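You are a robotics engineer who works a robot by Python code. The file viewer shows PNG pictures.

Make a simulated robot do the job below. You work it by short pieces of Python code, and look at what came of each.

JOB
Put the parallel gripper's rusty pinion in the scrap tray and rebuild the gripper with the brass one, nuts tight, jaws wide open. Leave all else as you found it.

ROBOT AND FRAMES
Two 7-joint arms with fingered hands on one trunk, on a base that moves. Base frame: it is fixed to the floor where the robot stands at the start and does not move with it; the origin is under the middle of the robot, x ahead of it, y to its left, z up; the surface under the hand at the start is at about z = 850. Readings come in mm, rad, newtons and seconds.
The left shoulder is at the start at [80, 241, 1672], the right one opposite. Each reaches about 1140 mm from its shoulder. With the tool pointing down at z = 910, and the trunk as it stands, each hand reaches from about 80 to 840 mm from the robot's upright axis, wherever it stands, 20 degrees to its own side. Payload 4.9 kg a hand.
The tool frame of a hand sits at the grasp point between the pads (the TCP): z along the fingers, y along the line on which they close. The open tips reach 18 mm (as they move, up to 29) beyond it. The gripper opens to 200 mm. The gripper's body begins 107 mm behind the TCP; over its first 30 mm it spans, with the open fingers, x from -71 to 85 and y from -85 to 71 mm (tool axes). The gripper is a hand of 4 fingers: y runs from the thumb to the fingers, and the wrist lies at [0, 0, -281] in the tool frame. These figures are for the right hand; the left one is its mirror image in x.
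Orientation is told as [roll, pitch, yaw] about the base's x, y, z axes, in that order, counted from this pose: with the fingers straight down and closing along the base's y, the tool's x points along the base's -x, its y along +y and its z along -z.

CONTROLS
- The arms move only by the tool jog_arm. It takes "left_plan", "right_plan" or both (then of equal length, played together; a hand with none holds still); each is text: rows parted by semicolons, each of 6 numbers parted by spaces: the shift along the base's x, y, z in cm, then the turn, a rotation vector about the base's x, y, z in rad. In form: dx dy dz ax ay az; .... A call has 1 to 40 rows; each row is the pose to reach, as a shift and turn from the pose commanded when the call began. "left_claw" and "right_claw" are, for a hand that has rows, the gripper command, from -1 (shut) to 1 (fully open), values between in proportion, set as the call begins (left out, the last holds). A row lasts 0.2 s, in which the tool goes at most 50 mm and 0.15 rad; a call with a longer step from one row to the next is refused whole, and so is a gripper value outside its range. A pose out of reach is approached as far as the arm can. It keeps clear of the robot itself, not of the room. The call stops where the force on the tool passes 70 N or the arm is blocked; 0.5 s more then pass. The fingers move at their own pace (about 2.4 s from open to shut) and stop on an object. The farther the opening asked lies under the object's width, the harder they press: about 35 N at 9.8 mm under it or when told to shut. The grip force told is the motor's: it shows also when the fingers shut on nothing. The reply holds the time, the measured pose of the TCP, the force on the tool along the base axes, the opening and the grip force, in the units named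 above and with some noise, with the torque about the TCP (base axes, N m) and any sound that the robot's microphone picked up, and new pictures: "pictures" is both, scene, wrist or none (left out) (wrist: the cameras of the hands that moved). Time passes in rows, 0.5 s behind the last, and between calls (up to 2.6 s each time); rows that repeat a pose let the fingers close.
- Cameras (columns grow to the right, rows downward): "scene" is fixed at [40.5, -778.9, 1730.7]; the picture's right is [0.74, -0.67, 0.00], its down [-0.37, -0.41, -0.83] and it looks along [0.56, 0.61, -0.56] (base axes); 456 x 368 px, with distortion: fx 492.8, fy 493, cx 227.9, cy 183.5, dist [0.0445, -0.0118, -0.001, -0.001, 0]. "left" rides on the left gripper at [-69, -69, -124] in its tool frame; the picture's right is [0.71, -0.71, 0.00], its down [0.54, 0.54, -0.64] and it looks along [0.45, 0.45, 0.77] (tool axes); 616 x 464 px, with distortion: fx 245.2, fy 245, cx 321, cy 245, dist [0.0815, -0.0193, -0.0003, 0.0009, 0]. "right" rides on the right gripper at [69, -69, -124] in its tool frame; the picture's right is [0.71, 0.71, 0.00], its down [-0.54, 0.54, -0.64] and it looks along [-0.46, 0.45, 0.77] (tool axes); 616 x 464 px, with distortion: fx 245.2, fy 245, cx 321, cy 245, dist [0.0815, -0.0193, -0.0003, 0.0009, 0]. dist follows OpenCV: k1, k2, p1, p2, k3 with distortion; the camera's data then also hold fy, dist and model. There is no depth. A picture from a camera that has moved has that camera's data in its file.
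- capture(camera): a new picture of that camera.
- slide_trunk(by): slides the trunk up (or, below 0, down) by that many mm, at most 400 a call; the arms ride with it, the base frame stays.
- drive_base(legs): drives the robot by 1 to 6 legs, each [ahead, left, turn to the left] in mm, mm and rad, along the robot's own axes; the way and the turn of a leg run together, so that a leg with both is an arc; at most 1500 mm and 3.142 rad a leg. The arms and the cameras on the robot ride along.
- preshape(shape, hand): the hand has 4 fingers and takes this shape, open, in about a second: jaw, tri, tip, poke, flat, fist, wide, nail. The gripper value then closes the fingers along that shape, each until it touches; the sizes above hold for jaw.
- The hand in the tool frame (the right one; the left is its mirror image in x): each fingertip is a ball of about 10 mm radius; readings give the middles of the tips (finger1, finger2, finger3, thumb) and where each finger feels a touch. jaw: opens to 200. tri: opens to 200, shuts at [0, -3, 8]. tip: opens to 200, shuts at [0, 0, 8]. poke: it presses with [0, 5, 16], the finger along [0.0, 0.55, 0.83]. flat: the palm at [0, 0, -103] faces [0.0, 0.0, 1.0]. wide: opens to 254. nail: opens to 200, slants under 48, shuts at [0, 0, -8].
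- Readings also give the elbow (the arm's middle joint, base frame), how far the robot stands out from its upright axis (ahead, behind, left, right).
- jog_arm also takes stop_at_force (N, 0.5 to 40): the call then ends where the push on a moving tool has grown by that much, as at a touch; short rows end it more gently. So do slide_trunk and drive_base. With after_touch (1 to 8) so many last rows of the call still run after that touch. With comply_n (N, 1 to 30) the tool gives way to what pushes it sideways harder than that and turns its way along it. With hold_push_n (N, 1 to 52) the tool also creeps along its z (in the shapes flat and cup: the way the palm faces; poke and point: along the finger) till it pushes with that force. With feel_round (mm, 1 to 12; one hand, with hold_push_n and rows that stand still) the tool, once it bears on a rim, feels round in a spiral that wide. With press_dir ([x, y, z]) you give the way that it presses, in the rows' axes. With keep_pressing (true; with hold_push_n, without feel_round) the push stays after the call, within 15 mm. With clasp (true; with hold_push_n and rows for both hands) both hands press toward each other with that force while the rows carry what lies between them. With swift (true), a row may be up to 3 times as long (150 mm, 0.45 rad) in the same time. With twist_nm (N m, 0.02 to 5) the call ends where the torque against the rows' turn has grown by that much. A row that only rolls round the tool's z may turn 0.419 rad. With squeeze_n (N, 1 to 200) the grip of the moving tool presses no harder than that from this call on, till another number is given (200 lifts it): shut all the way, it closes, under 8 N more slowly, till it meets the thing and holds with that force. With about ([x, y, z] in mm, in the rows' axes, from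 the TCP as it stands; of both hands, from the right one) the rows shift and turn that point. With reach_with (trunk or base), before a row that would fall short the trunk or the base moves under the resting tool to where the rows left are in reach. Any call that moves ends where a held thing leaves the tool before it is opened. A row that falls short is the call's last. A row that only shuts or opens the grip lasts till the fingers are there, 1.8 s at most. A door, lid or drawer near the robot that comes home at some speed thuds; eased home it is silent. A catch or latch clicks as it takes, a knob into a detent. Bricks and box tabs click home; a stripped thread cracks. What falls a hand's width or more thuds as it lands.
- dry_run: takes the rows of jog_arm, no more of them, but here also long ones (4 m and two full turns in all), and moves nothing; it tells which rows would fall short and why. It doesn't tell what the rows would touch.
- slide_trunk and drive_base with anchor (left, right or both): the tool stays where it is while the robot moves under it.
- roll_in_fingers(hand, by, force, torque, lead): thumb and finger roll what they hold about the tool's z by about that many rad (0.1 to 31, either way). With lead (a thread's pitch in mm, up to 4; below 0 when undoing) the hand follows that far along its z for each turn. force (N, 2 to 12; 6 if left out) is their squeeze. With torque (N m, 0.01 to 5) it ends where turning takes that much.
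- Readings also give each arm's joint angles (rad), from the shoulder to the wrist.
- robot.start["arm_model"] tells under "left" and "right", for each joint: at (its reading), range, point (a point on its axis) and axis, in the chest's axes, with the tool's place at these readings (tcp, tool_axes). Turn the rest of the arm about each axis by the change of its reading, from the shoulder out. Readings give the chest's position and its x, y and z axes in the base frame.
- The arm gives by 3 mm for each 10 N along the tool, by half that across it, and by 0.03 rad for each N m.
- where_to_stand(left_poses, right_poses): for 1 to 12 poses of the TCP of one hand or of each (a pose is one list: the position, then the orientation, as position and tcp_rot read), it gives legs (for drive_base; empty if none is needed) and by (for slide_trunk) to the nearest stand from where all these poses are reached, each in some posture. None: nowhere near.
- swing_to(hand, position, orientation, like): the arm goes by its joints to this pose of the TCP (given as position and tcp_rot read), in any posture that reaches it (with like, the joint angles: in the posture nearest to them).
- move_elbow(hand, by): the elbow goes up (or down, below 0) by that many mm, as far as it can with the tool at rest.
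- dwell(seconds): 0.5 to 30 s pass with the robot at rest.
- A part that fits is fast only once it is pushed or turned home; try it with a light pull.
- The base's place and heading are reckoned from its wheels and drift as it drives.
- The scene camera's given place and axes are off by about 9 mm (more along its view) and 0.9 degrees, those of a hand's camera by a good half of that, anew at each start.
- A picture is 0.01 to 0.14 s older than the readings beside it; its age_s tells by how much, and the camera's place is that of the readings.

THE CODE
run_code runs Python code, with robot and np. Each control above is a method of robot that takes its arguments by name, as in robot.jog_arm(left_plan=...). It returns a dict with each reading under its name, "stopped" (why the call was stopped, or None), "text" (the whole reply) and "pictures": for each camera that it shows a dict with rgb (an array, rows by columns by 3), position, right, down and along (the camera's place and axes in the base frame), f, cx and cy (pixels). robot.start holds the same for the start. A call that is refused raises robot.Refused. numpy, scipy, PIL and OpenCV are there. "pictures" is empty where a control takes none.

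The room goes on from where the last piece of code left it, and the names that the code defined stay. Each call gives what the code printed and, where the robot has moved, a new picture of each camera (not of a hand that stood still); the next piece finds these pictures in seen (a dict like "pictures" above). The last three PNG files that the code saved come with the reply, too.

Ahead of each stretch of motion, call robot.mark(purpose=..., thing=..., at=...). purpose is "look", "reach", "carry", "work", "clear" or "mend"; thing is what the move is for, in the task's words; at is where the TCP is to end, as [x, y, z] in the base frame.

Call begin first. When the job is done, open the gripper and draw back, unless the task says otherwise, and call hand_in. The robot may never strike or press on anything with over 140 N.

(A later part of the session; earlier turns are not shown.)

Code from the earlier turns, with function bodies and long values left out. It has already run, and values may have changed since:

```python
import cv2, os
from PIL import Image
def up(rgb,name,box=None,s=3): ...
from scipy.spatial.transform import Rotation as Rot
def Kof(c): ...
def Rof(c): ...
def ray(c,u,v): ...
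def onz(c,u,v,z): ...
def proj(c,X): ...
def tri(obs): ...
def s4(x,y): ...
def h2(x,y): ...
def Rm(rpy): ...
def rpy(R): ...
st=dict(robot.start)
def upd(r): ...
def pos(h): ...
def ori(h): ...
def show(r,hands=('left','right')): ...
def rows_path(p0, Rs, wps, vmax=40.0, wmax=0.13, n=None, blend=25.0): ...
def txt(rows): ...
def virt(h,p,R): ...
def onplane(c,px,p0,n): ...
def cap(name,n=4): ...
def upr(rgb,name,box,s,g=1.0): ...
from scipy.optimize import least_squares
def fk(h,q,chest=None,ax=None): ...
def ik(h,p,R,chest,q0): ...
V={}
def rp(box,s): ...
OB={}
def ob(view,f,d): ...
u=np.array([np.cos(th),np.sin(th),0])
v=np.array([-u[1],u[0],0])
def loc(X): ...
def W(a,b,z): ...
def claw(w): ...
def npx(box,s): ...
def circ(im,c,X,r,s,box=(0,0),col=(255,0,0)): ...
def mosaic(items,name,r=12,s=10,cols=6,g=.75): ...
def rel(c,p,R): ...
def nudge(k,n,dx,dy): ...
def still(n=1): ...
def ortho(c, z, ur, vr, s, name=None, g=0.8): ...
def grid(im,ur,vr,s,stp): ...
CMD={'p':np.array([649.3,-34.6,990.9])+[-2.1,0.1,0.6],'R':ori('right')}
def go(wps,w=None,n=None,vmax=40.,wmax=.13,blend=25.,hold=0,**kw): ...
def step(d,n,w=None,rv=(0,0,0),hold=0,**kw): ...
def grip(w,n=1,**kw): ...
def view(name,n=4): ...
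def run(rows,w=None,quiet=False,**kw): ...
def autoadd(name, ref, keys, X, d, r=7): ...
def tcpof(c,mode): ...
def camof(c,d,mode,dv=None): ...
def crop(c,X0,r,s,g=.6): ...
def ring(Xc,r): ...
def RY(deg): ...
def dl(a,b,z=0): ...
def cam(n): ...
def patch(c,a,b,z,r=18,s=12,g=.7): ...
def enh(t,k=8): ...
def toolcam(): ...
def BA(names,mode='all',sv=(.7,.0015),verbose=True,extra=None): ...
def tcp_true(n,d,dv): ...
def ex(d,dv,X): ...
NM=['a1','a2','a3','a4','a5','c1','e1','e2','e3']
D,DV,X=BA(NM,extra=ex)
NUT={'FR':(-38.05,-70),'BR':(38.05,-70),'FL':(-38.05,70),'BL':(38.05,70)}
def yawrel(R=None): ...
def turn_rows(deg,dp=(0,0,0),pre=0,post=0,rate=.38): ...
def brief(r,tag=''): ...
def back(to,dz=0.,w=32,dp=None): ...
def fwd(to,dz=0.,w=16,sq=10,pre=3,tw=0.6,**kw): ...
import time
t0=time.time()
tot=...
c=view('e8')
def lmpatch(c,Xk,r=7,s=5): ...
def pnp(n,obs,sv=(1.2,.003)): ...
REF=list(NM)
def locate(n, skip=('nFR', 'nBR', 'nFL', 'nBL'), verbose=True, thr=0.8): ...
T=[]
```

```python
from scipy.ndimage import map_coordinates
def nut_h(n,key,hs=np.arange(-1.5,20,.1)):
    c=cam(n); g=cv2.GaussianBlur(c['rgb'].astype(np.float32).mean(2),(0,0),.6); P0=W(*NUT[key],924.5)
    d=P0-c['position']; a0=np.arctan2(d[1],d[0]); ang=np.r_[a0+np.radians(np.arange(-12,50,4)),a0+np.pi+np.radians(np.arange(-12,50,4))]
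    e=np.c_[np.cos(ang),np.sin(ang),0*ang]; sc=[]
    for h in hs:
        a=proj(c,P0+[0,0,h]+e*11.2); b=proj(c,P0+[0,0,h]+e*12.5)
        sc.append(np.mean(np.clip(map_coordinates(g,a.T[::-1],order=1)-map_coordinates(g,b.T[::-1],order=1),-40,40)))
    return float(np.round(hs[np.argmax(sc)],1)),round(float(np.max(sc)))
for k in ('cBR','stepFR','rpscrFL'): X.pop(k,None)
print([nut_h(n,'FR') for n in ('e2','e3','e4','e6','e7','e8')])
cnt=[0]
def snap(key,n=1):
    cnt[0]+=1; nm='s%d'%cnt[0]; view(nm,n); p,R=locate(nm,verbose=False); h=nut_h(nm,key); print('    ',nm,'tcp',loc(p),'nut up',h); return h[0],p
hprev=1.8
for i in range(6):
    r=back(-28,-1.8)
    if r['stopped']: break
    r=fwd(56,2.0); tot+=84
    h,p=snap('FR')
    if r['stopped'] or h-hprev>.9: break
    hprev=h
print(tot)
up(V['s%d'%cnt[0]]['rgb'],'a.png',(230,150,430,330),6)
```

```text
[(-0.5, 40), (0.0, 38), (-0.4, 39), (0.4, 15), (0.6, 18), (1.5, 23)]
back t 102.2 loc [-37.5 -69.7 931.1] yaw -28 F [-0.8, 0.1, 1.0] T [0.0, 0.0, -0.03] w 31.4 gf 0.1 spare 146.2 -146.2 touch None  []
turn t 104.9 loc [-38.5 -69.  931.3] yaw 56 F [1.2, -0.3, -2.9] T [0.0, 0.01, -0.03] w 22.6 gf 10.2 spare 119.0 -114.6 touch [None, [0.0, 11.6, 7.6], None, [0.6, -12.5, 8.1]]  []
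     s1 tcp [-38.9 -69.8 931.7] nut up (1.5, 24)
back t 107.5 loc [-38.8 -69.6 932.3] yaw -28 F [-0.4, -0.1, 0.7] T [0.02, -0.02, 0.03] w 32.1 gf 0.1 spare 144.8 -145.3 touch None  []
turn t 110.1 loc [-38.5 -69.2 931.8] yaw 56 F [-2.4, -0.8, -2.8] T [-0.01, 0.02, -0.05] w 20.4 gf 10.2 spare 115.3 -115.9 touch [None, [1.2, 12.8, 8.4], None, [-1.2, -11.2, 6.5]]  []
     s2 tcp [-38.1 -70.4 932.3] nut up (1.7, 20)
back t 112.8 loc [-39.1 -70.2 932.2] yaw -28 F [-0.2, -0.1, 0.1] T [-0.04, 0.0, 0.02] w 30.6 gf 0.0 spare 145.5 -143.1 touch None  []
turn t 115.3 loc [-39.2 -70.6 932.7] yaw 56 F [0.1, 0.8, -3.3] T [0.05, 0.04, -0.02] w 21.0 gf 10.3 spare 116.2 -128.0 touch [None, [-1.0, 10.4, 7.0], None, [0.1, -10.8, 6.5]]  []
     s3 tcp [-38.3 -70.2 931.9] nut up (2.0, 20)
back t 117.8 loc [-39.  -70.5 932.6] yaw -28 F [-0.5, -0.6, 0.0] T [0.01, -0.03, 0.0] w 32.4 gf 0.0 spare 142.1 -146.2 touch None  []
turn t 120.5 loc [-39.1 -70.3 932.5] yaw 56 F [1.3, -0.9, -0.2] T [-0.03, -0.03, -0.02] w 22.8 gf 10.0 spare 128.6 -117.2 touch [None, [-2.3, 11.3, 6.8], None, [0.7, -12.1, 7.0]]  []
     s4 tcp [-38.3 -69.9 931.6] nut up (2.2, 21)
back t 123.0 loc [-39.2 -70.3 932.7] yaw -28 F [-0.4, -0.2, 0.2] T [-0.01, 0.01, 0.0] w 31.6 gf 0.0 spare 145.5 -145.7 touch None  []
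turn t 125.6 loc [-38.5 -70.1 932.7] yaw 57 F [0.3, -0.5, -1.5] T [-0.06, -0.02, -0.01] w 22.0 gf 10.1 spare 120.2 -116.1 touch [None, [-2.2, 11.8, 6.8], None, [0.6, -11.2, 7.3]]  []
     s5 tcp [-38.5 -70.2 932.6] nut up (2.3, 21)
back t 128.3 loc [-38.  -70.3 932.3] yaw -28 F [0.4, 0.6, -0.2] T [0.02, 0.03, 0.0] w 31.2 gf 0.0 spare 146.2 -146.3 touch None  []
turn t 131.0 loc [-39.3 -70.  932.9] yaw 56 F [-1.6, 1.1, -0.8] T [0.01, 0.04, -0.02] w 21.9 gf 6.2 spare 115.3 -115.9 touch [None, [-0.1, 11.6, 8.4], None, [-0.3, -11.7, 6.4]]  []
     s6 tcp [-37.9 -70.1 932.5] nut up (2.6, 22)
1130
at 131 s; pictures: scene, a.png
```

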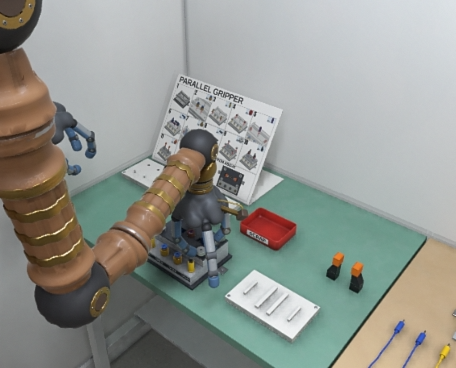

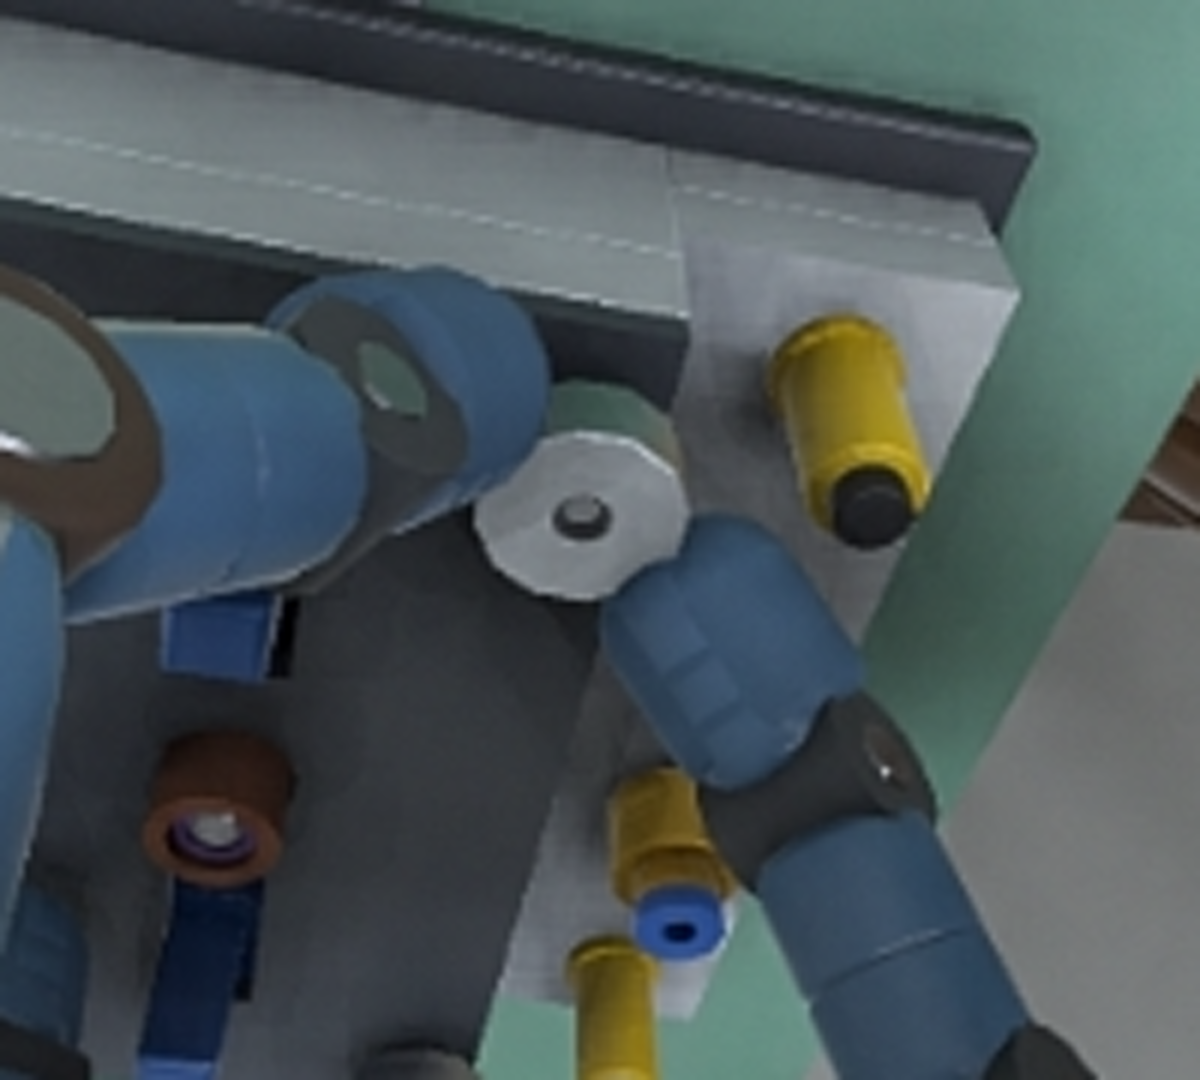

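```python
print(loc(CMD['p']))
r=step([0,0,3],2,hold=2,w=16,squeeze_n=10)
h,p=snap('FR',2)
up(V['s%d'%cnt[0]]['rgb'],'a.png',(230,150,430,330),6)
```

```text
[-38.  -70.  932.9]
t 132.2 stopped: None
  right p [612.9, -64.2, 935.0] rot [0.001, 0.001, 1.12] F [-0.9, 2.2, -3.8] T [0.06, -0.03, -0.01] w 20.3 gf 10.2
  | right_touch: [-, [0.7, 11.6, 9.1], -, [0.4, -11.6, 8.7]]
  | right joints allow a turn about the tool's z of: [5.236, -0.698]
  loc [-37.4 -69.7 935. ] cmd [-38.  -70.  935.9] tips [[116.7, -0.1, 6.1], [-0.2, 19.0, 8.3], [-116.1, -0.3, 6.4], [-0.1, -19.0, 7.7]] meanF [-0.31, 0.73, -3.58]
     s7 tcp [-37.5 -69.6 935.3] nut up (2.5, 19)
at 132 s; pictures: scene, right, a.png
```

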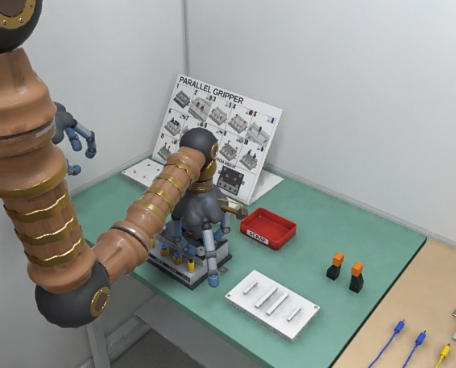

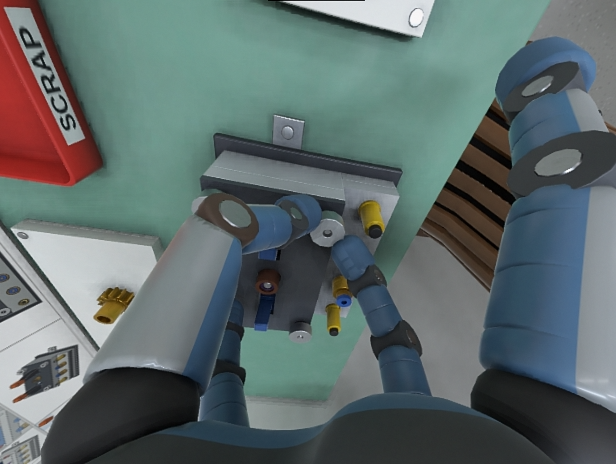

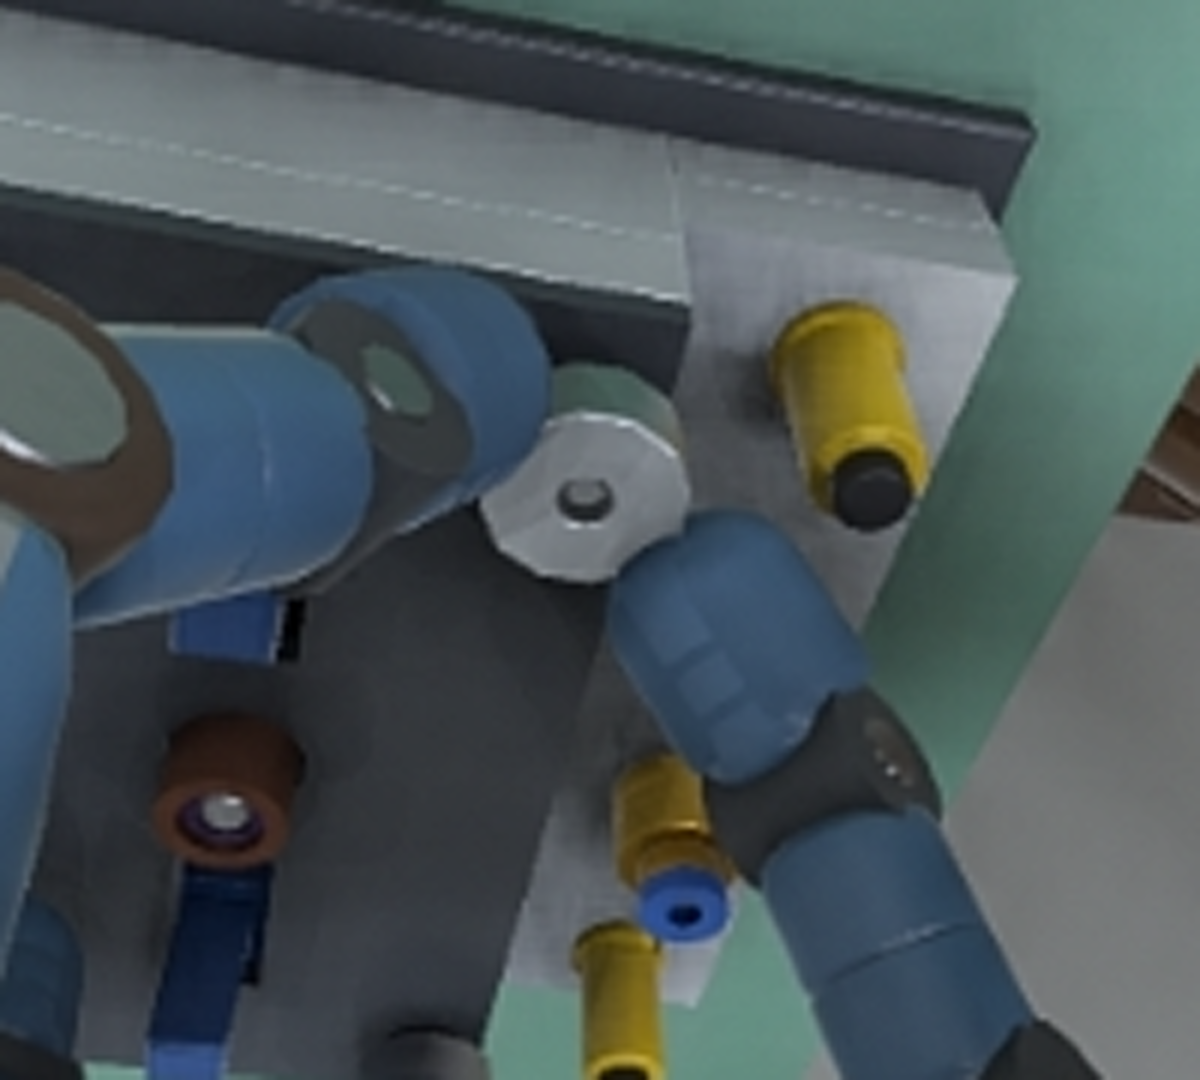

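```python
robot.mark(purpose='reach',thing="the gripper's jaw posts, to slide them clear of the nuts",at=W(0,0,936).tolist())
r=run([[0,0,z,0,0,0] for z in (0,0,6,20,32)],w=40,quiet=True); brief(r)
r=upd(robot.preshape(shape='jaw',hand='right')); brief(r)
R_=CMD['R']
def Rz(deg): return Rot.from_rotvec([0,0,np.radians(deg)]).as_matrix()
RB=Rz(-yawrel())@CMD['R']; print(rpy(RB)*1000)
def RY(deg): return Rz(deg)@RB
r=go([(W(0,0,968),RY(0)),(W(0,0,960),RY(0))],w=136,wmax=.3,vmax=25,blend=8)
c=view('f1'); locate('f1'); up(c['rgb'],'a.png',(130,60,520,340),3)
```

```text
t 134.4 loc [-38.3 -70.  969.9] yaw 56 F [0.3, -1.5, 0.5] T [0.0, 0.0, -0.02] w 41.3 gf 0.0 spare 145.9 -145.7 touch None  []
 t 135.3 loc [-38.1 -69.9 969.6] yaw 56 F [0.0, -0.1, -0.3] T [-0.02, -0.01, -0.02] w 190.5 gf 0.0 spare 110.5 -111.3 touch None  []
[  1.4  -3.3 146. ]
Traceback (most recent call last):
  File "code54", line 9, in <module>
    r=go([(W(0,0,968),RY(0)),(W(0,0,960),RY(0))],w=136,wmax=.3,vmax=25,blend=8)
  File "code29", line 21, in go
    return run(rows,w,**kw)
  File "code31", line 5, in run
    r=upd(robot.jog_arm(right_plan=txt(rows),**kw))
          ~~~~~~~~~~~~~^^^^^^^^^^^^^^^^^^^^^^^^^^^
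Refused: row 2 steps farther than a row can; nothing moved
at 135 s; pictures: scene, right
```

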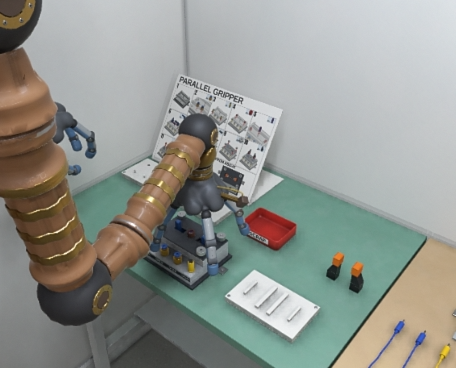

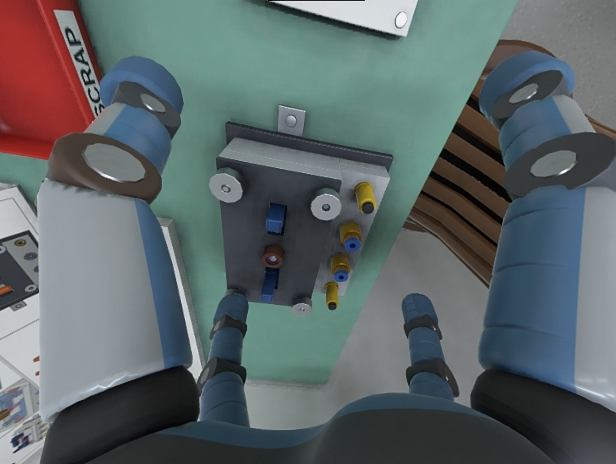

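```python
view('f0'); locate('f0')
r=go([(W(0,0,966),RY(0)),(W(0,0,936),RY(0))],w=136,wmax=.135,vmax=18,blend=10)
c=view('f1'); locate('f1'); up(c['rgb'],'a.png',(130,60,520,340),3)
```

```text
f0 true tcp [-38.3 -70.1 968.8] read [-38.1 -69.9 969.6] rpy [-0.0018, 0.0017] {'hub': 0.57, 'fitL': 0.05, 'fitR': 0.25, 'tabR': 0.23, 'wpFR': 0.22, 'silL': 0.35, 'silR': 0.18, 'stepFL': 0.23, 'chBR': 0.25, 'slotLf': 0.41, 'slotLb': 0.84}
t 138.0 stopped: None
  right p [639.7, 10.7, 935.1] rot [-0.004, 0.003, 0.145] F [0.1, 0.4, 0.1] T [-0.03, -0.02, -0.05] w 136.0 gf 0.1
  | right joints allow a turn about the tool's z of: [4.189, -1.745]
  loc [  0.    0.5 935.1] cmd [  0.   0. 936.] tips [[77.6, 0.2, 8.0], [-0.5, 77.9, 7.8], [-77.4, -0.3, 7.8], [-0.3, -78.7, 8.3]] meanF None
f1 true tcp [ -0.2  -0.2 936.2] read [  0.    0.5 935.1] rpy [-0.0032, 0.0041] {'hub': 1.2, 'fitR': 0.72, 'silL': 0.39, 'wpscr': 0.14, 'chBR': 0.2, 'rpBL': 0.17, 'slotLf': 0.46, 'slotLb': 0.68, 'slotRb': 0.61}
at 138 s; pictures: scene, right, a.png
```

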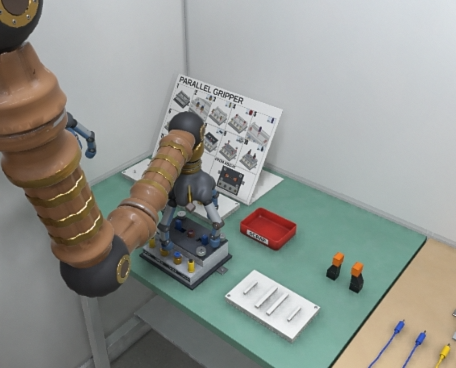

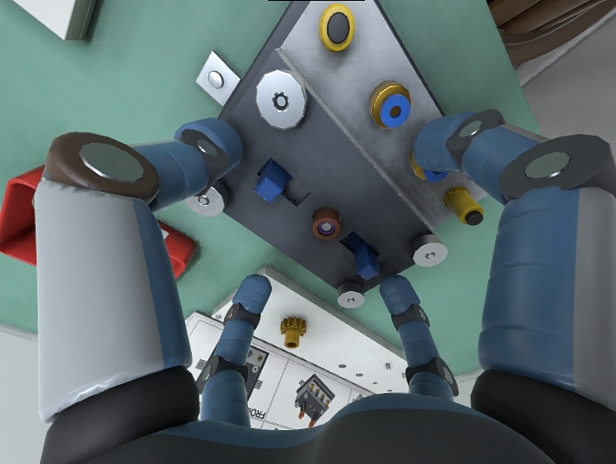

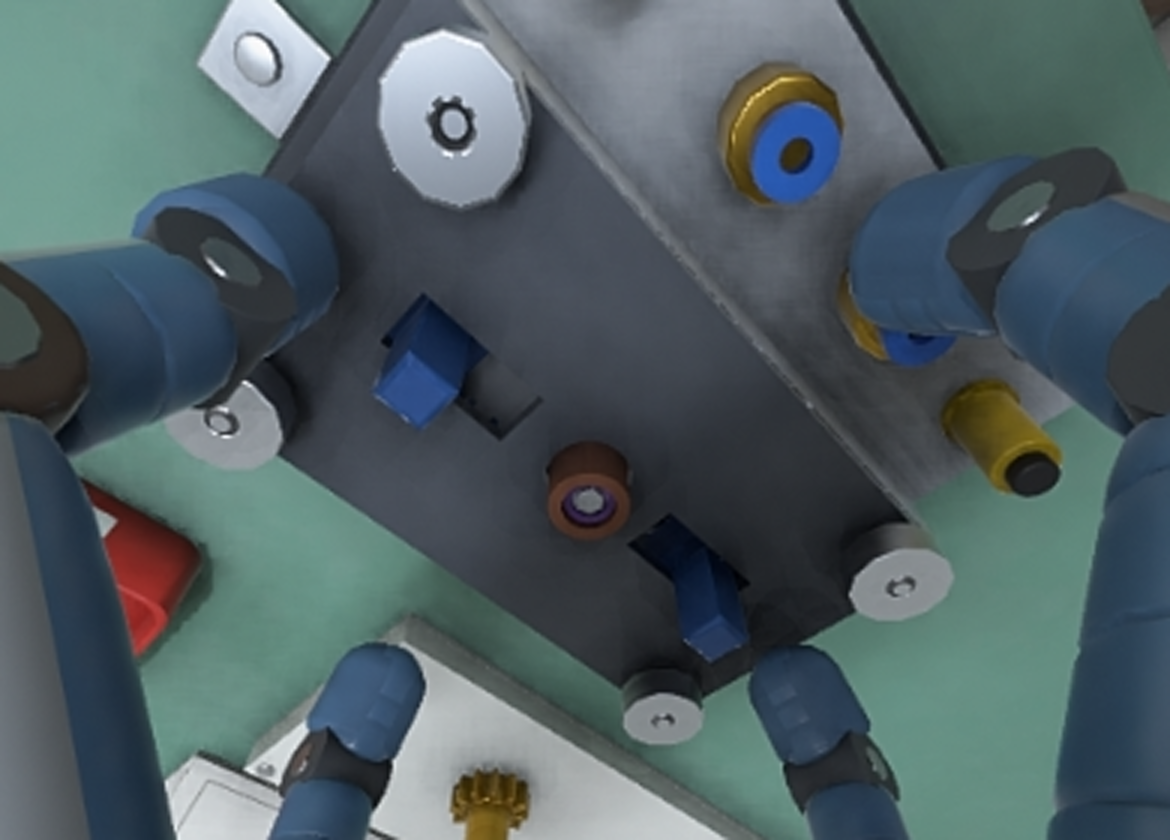

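```python
robot.mark(purpose='work',thing="slide the jaw posts inward, clear of the nuts",at=W(0,0,932).tolist())
r=step([0,0,-4],1,hold=7,w=75,squeeze_n=6)
c=view('f2'); locate('f2'); up(c['rgb'],'a.png',(130,60,520,340),3)
```

```text
t 140.0 stopped: None
  right p [639.6, 10.8, 932.6] rot [-0.002, 0.003, 0.147] F [0.4, -0.8, -0.4] T [0.05, -0.03, 0.0] w 72.6 gf 0.0
  | right joints allow a turn about the tool's z of: [4.189, -1.745]
  loc [ -0.1   0.7 932.6] cmd [  0.   0. 932.] tips [[42.9, 0.2, 6.7], [0.2, 44.8, 6.7], [-43.7, -0.2, 7.1], [-0.5, -46.1, 8.6]] meanF [-0.02, 0.03, -0.2]
f2 true tcp [  0.2  -0.  932.1] read [ -0.1   0.7 932.6] rpy [-0.0051, 0.0006] {'hub': 0.48, 'fitR': 0.28, 'wpscr': 0.18, 'rpBL': 0.11}
at 140 s; pictures: scene, right, a.png
```

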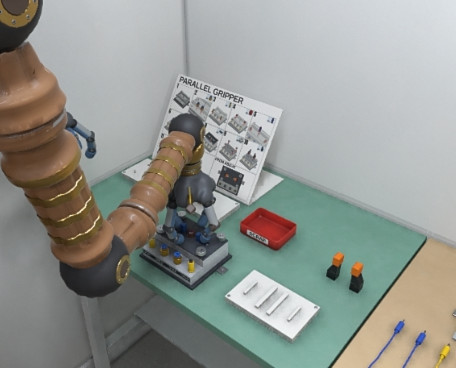

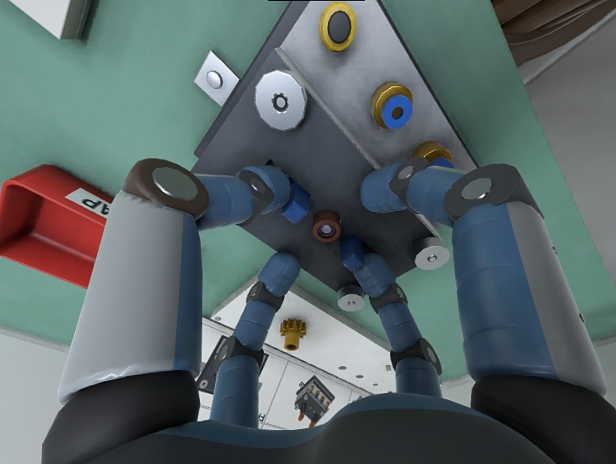

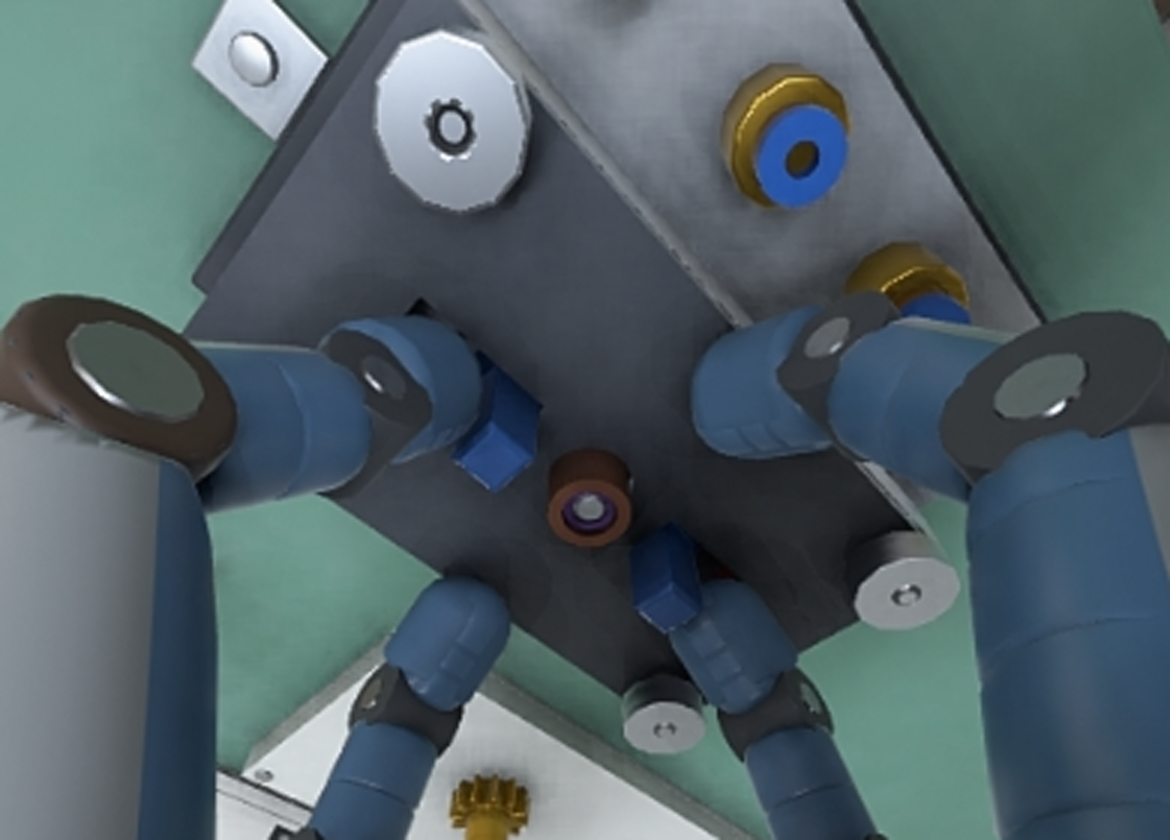

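```python
Y={'rel':0.}
def spin(to,dz=0.,pre=0,tail=(),w=None,zprof=None,dxy=(0,0),rate=.40,tag='spin',**kw):
    # roll about the tool axis to the unwrapped yaw 'to'; tail: further heights (relative) after the turn
    a=np.radians(to-Y['rel']); n=max(1,int(np.ceil(abs(a)/rate)))
    if n>=3: n+=1; vv=np.ones(n); vv[0]=vv[-1]=.5
    else: vv=np.ones(n)
    s=np.cumsum(vv)/vv.sum(); ax=-CMD['R'][:,2]; d=dl(*dxy)
    pre=[0.]*pre if np.isscalar(pre) else list(pre); z0=pre[-1] if pre else 0.
    rows=[np.r_[0,0,z,0,0,0] for z in pre]+[np.r_[d*t+[0,0,z0+(dz-z0)*t],ax*a*t] for t in s]+[np.r_[d+[0,0,dz+z],ax*a] for z in tail]
    rows=np.array(rows); q0=st['right_joint angles'][6]
    if w is not None: kw['right_claw']=claw(w)
    r=upd(robot.jog_arm(right_plan=txt(rows),**kw))
    x=rows[-1]
    if r['stopped']:
        got=-(r['right_joint angles'][6]-q0); t=np.clip(got/a,0,1) if abs(a)>1e-6 else 0
        x=np.r_[d*t+[0,0,z0+(dz-z0)*t],ax*a*t]
    CMD['p']=CMD['p']+x[:3]; CMD['R']=Rot.from_rotvec(x[3:]).as_matrix()@CMD['R']; Y['rel']+=np.degrees(x[3:]@ax)
    print(tag,'t',r['t'],'loc',loc(pos('right')),'cmdz %.1f'%CMD['p'][2],'yaw %.0f'%Y['rel'],'q7',r['right_joint angles'][6],'F',r.get('right_mean force',r['right_wrist_force']),'T',r['right_torque'],'w',r['right_width'],'gf',r['right_gripper_force'],'STOP '+r['stopped'][:150] if r['stopped'] else '',[l for l in r['text'].split('\n') if 'heard' in l])
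    return r
robot.mark(purpose='reach',thing="the front right nut",at=W(*NUT['FR'],932).tolist())
r=run([[0,0,z,0,0,0] for z in (1,10,26)],w=82,quiet=True); brief(r)
r=go([(W(*NUT['FR'],958),RY(-45))],w=36,wmax=.14,vmax=25,quiet=True); brief(r); Y['rel']=-45
r=spin(-243,dz=-2,tail=(-10,-19,-24))
print(r['right_fingertips'])
c=view('g1'); locate('g1'); print(nut_h('g1','FR')); up(c['rgb'],'a.png',(230,150,430,330),6)
```

```text
t 141.1 loc [  0.5   0.2 959.3] yaw 0 F [0.3, 0.6, -0.9] T [0.0, -0.01, 0.02] w 79.7 gf 0.1 spare 49.9 -51.0 touch None  []
 t 143.1 loc [-38.5 -68.8 958.3] yaw -45 F [1.0, 0.1, 0.1] T [0.0, 0.02, -0.03] w 35.4 gf 0.1 spare 27.1 -26.7 touch None  []
spin t 146.2 loc [-38.  -70.  931.8] cmdz 932.0 yaw -243 q7 2.925 F [0.7, -1.3, -0.3] T [-0.01, -0.01, -0.02] w 35.4 gf 0.1  []
[[28.2, -0.6, 8.2], [0.3, 27.6, 8.2], [-26.7, -0.1, 7.5], [-0.2, -26.3, 8.8]]
few landmarks ['fitL']
g1 true tcp [-38.1 -70.3 932.5] read [-38.  -70.  931.8] rpy [0.0021, 0.0062] 
(8.1, 3)
at 146 s; pictures: scene, right, a.png
```

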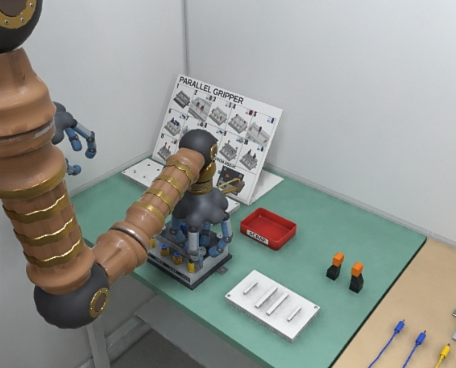

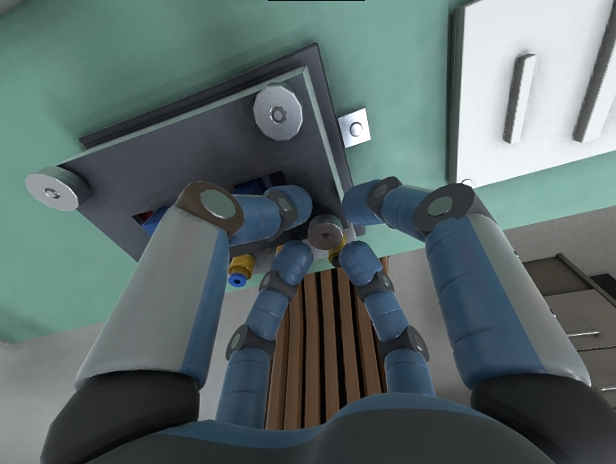

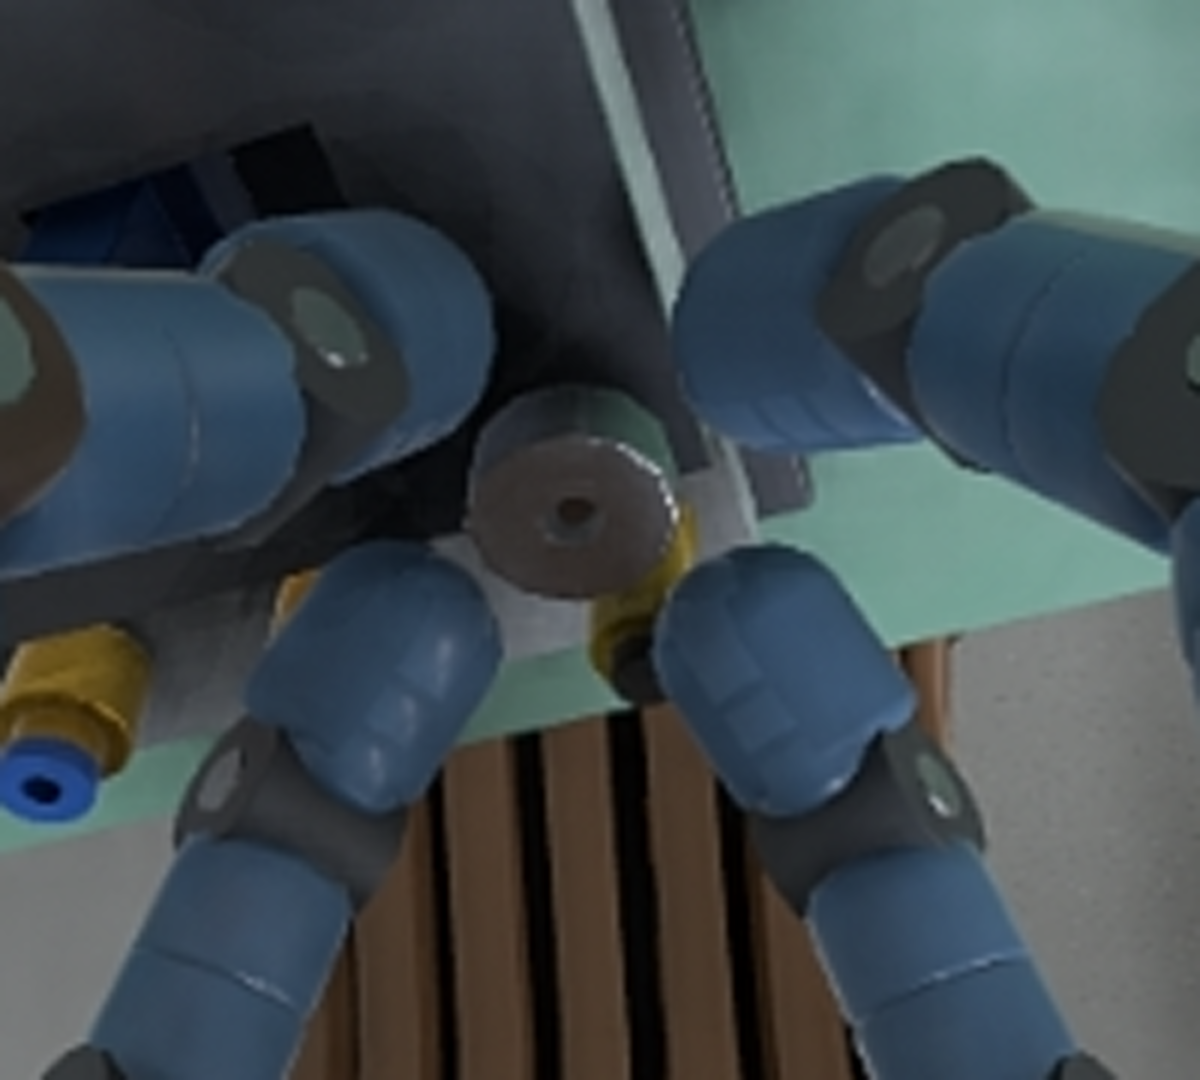

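```python
robot.mark(purpose='work',thing="undo the front right nut",at=W(*NUT['FR'],935).tolist())
r=spin(66,dz=1,pre=4,tail=(3,3,3),w=16,squeeze_n=12,twist_nm=.4)
print(r['right_fingertips'],r.get('right_touch'))
h,p=snap('FR',2); up(V['s%d'%cnt[0]]['rgb'],'a.png',(230,150,430,330),6)
```

```text
spin t 151.5 loc [-39.1 -69.5 933.4] cmdz 936.0 yaw 66 q7 -2.473 F [-2.54, -0.59, -4.83] T [-0.02, 0.04, -0.01] w 23.1 gf 12.0  []
[[18.2, -1.2, 7.0], [-0.6, 18.2, 7.7], [-19.7, -0.1, 7.4], [-0.9, -18.3, 7.9]] [[11.2, 1.1, 6.1], [1.8, 11.3, 6.9], [-13.0, -1.6, 7.0], [-0.5, -11.6, 7.3]]
     s8 tcp [-38.8 -70.9 933.7] nut up (3.5, 17)
at 152 s; pictures: scene, right, a.png
```

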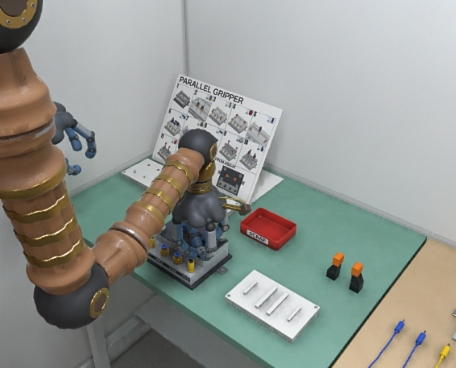

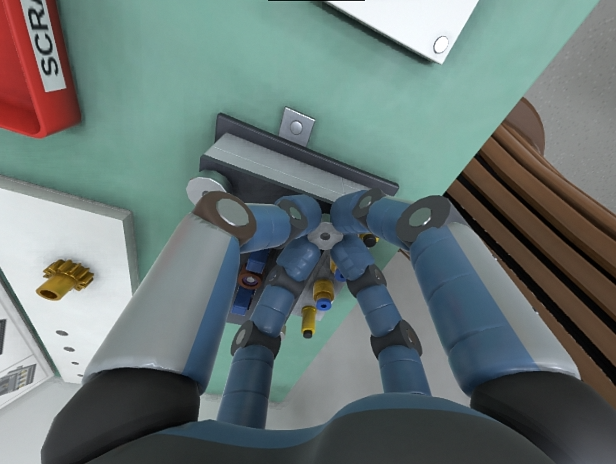

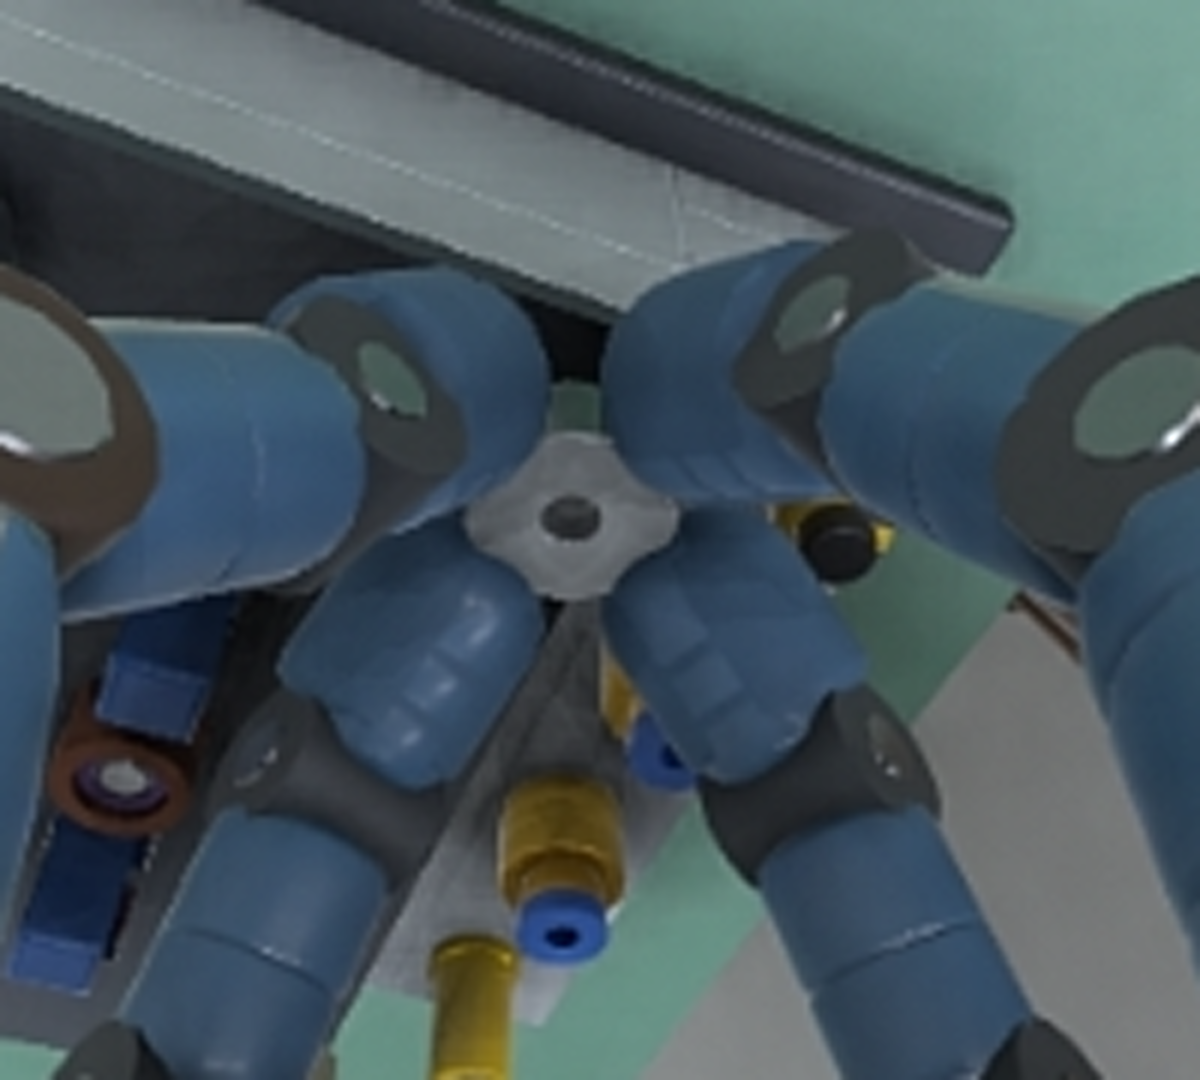

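```python
def undo(key,lo,hi,zgrip,nmax,turns,lift=3.):
    # hand is at 'hi', holding the nut with a pull; repeat strokes until the pull meets no resistance
    for i in range(nmax):
        r=spin(lo,dz=max(0,935.5-CMD['p'][2]),pre=2,tail=(),w=32,twist_nm=.4,tag='back')
        if r['stopped']: return None,turns,zgrip
        dzg=zgrip-CMD['p'][2]
        r=spin(hi,dz=dzg+(hi-lo)/360.,pre=(dzg,)*4,tail=(lift,)*3,w=16,squeeze_n=12,twist_nm=.4,tag='turn')
        if r['stopped']: return None,turns,zgrip
        turns+=(hi-lo)/360.; zgrip+=(hi-lo)/360.
        h,p=snap(key); print('     turns %.2f'%turns)
        if r['right_mean force'][2]>-1.5: return True,turns,zgrip
    return False,turns,zgrip
res=undo('FR',-243,66,932.5,4,4.0); print(res)
up(V['s%d'%cnt[0]]['rgb'],'a.png',(230,150,430,330),6)
```

```text
back t 156.8 loc [-37.  -68.6 937.3] cmdz 936.0 yaw -243 q7 2.927 F [-0.5, 0.3, 0.2] T [0.0, 0.02, -0.01] w 31.6 gf 0.1  []
turn t 161.6 loc [-38.8 -70.6 937.6] cmdz 936.4 yaw 66 q7 -2.464 F [-0.24, 0.16, -0.22] T [0.0, 0.0, 0.03] w 23.5 gf 11.9  []
     s9 tcp [-38.1 -70.5 936.9] nut up (7.1, 21)
     turns 4.86
(True, 4.858333333333333, 933.3583333333333)
at 162 s; pictures: scene, right, a.png
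```

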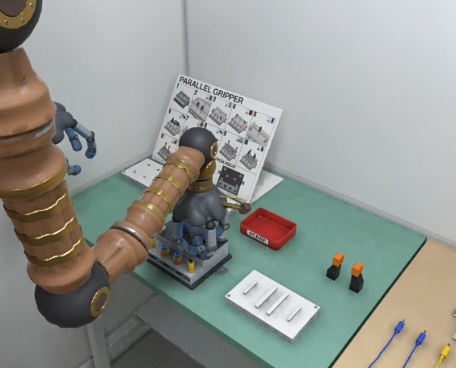

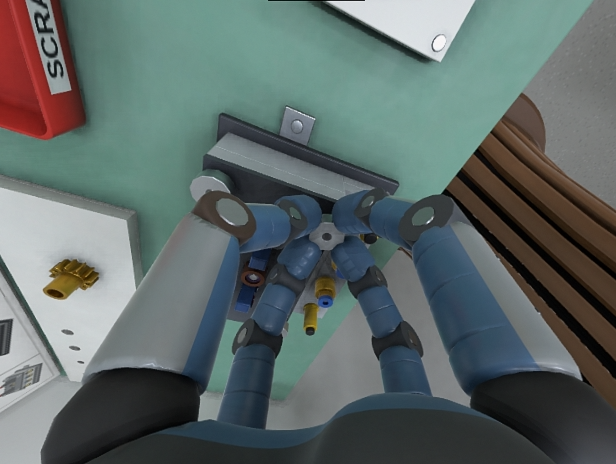

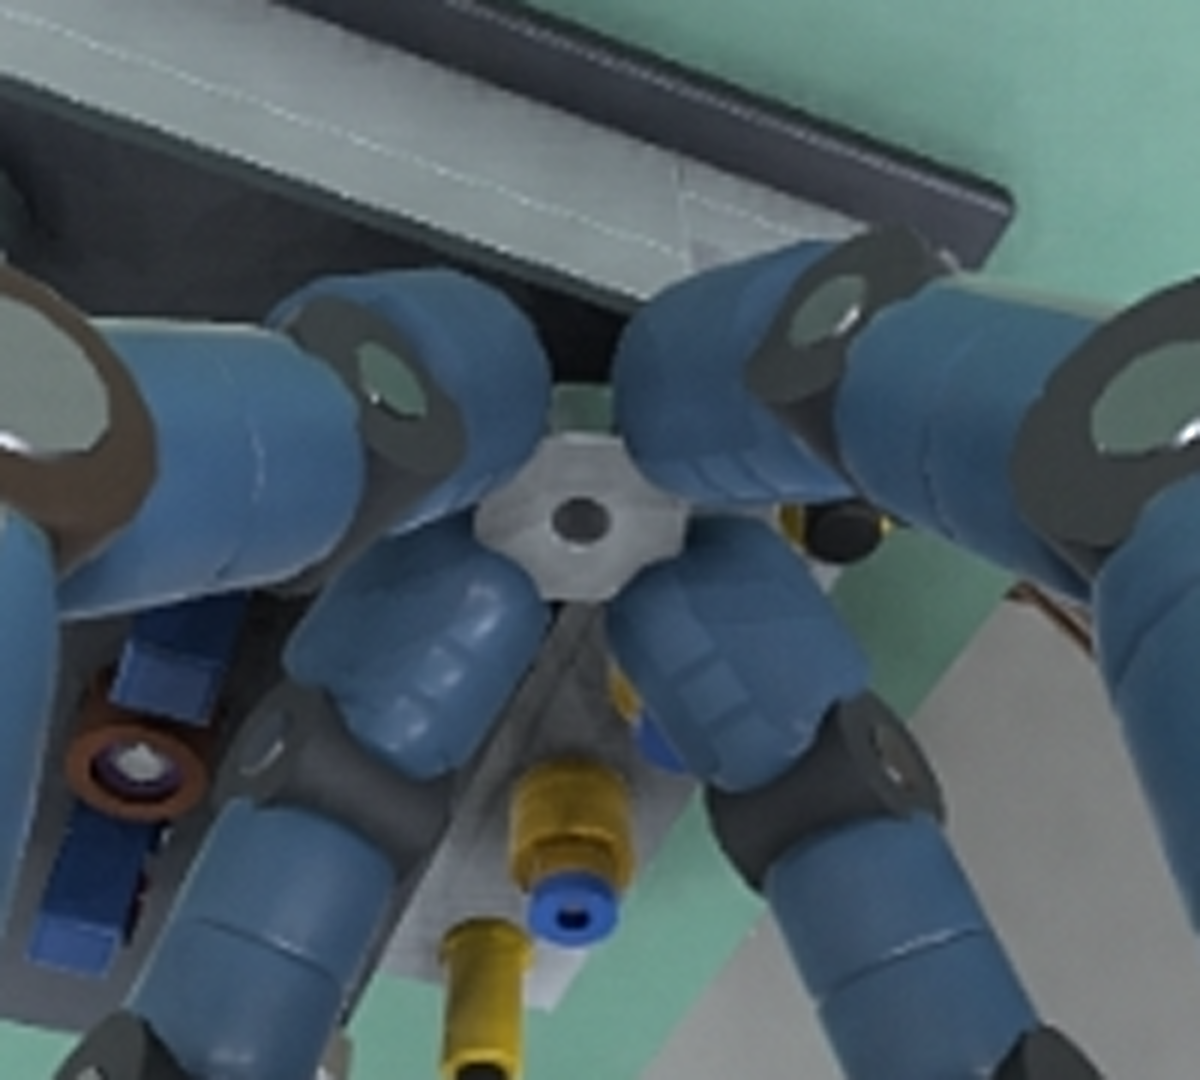

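```python
SPOT={'FR':(93,-165),'BR':(93,-210),'FL':(93,-255),'BL':(148,-232)}
NS={}
def goy(wps,**kw):
    # waypoints (a,b,z,yawrel); yaw changes must stay under 180 deg
    r=go([(W(a,b,z),RY(yw)) for a,b,z,yw in wps],**kw)
    if not r['stopped']: Y['rel']=float(wps[-1][3])
    return r
def nut_to_bench(key,yw=45):
    a,b=NUT[key]; sa,sb=SPOT[key]; y0=Y['rel']; z0=CMD['p'][2]
    robot.mark(purpose='carry',thing="nut to the free bench",at=W(sa,sb,868).tolist())
    rows=[np.r_[0,0,z,0,0,0] for z in np.linspace(0,950-z0,4)[1:]]
    p1=W(a,b,950); d=np.array([sa-a,sb-b]); L=np.linalg.norm(d)
    m=np.array([sa,sb])-d/L*35
    rr=rows_path(p1,CMD['R'],[(W(a,b,964),RY(y0)),(W(*m,962),RY(yw)),(W(sa,sb,925),RY(yw)),(W(sa,sb,876),RY(yw))],blend=14,wmax=.135)
    rr[:,2]+=950-z0; rr[:,:2]+=(p1-CMD['p'])[:2]
    r=run(rows+list(rr),quiet=True); Y['rel']=yw; brief(r,'carry')
    r=step([0,0,-14],7,stop_at_force=2.5,quiet=True); brief(r,'down')
    NS[key]=dict(cmd=CMD['p'].copy(),yaw=yw,view='set'+key); view('set'+key,2)
    return r
print(yawrel(),Y)
r=nut_to_bench('FR')
up(V['setFR']['rgb'],'a.png',(230,150,430,330),5)
```

```text
66.00015146160648 {'rel': np.float64(66.00000000000054)}
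carry t 164.3 loc [  93.1 -164.   876. ] yaw 45 F [-0.2, -0.6, -0.9] T [-0.02, 0.01, -0.02] w 23.5 gf 11.9 spare 19.4 -17.3 touch [[11.5, -0.8, 7.1], [0.1, 11.4, 6.7], [-10.7, 0.3, 7.3], [2.0, -11.9, 7.2]]  []
down t 165.9 loc [  92.4 -164.2  868.8] yaw 45 F [-0.5, 0.1, -0.1] T [-0.03, 0.0, 0.03] w 23.5 gf 11.9 spare 19.4 -18.3 touch [[12.1, -1.8, 7.1], [-1.3, 12.5, 6.8], [-10.5, -0.3, 7.0], [0.2, -11.8, 7.1]] STOP stopped in row 6 (right hand): the force on the tool changed by as muc []
at 166 s; pictures: scene, right, a.png
```

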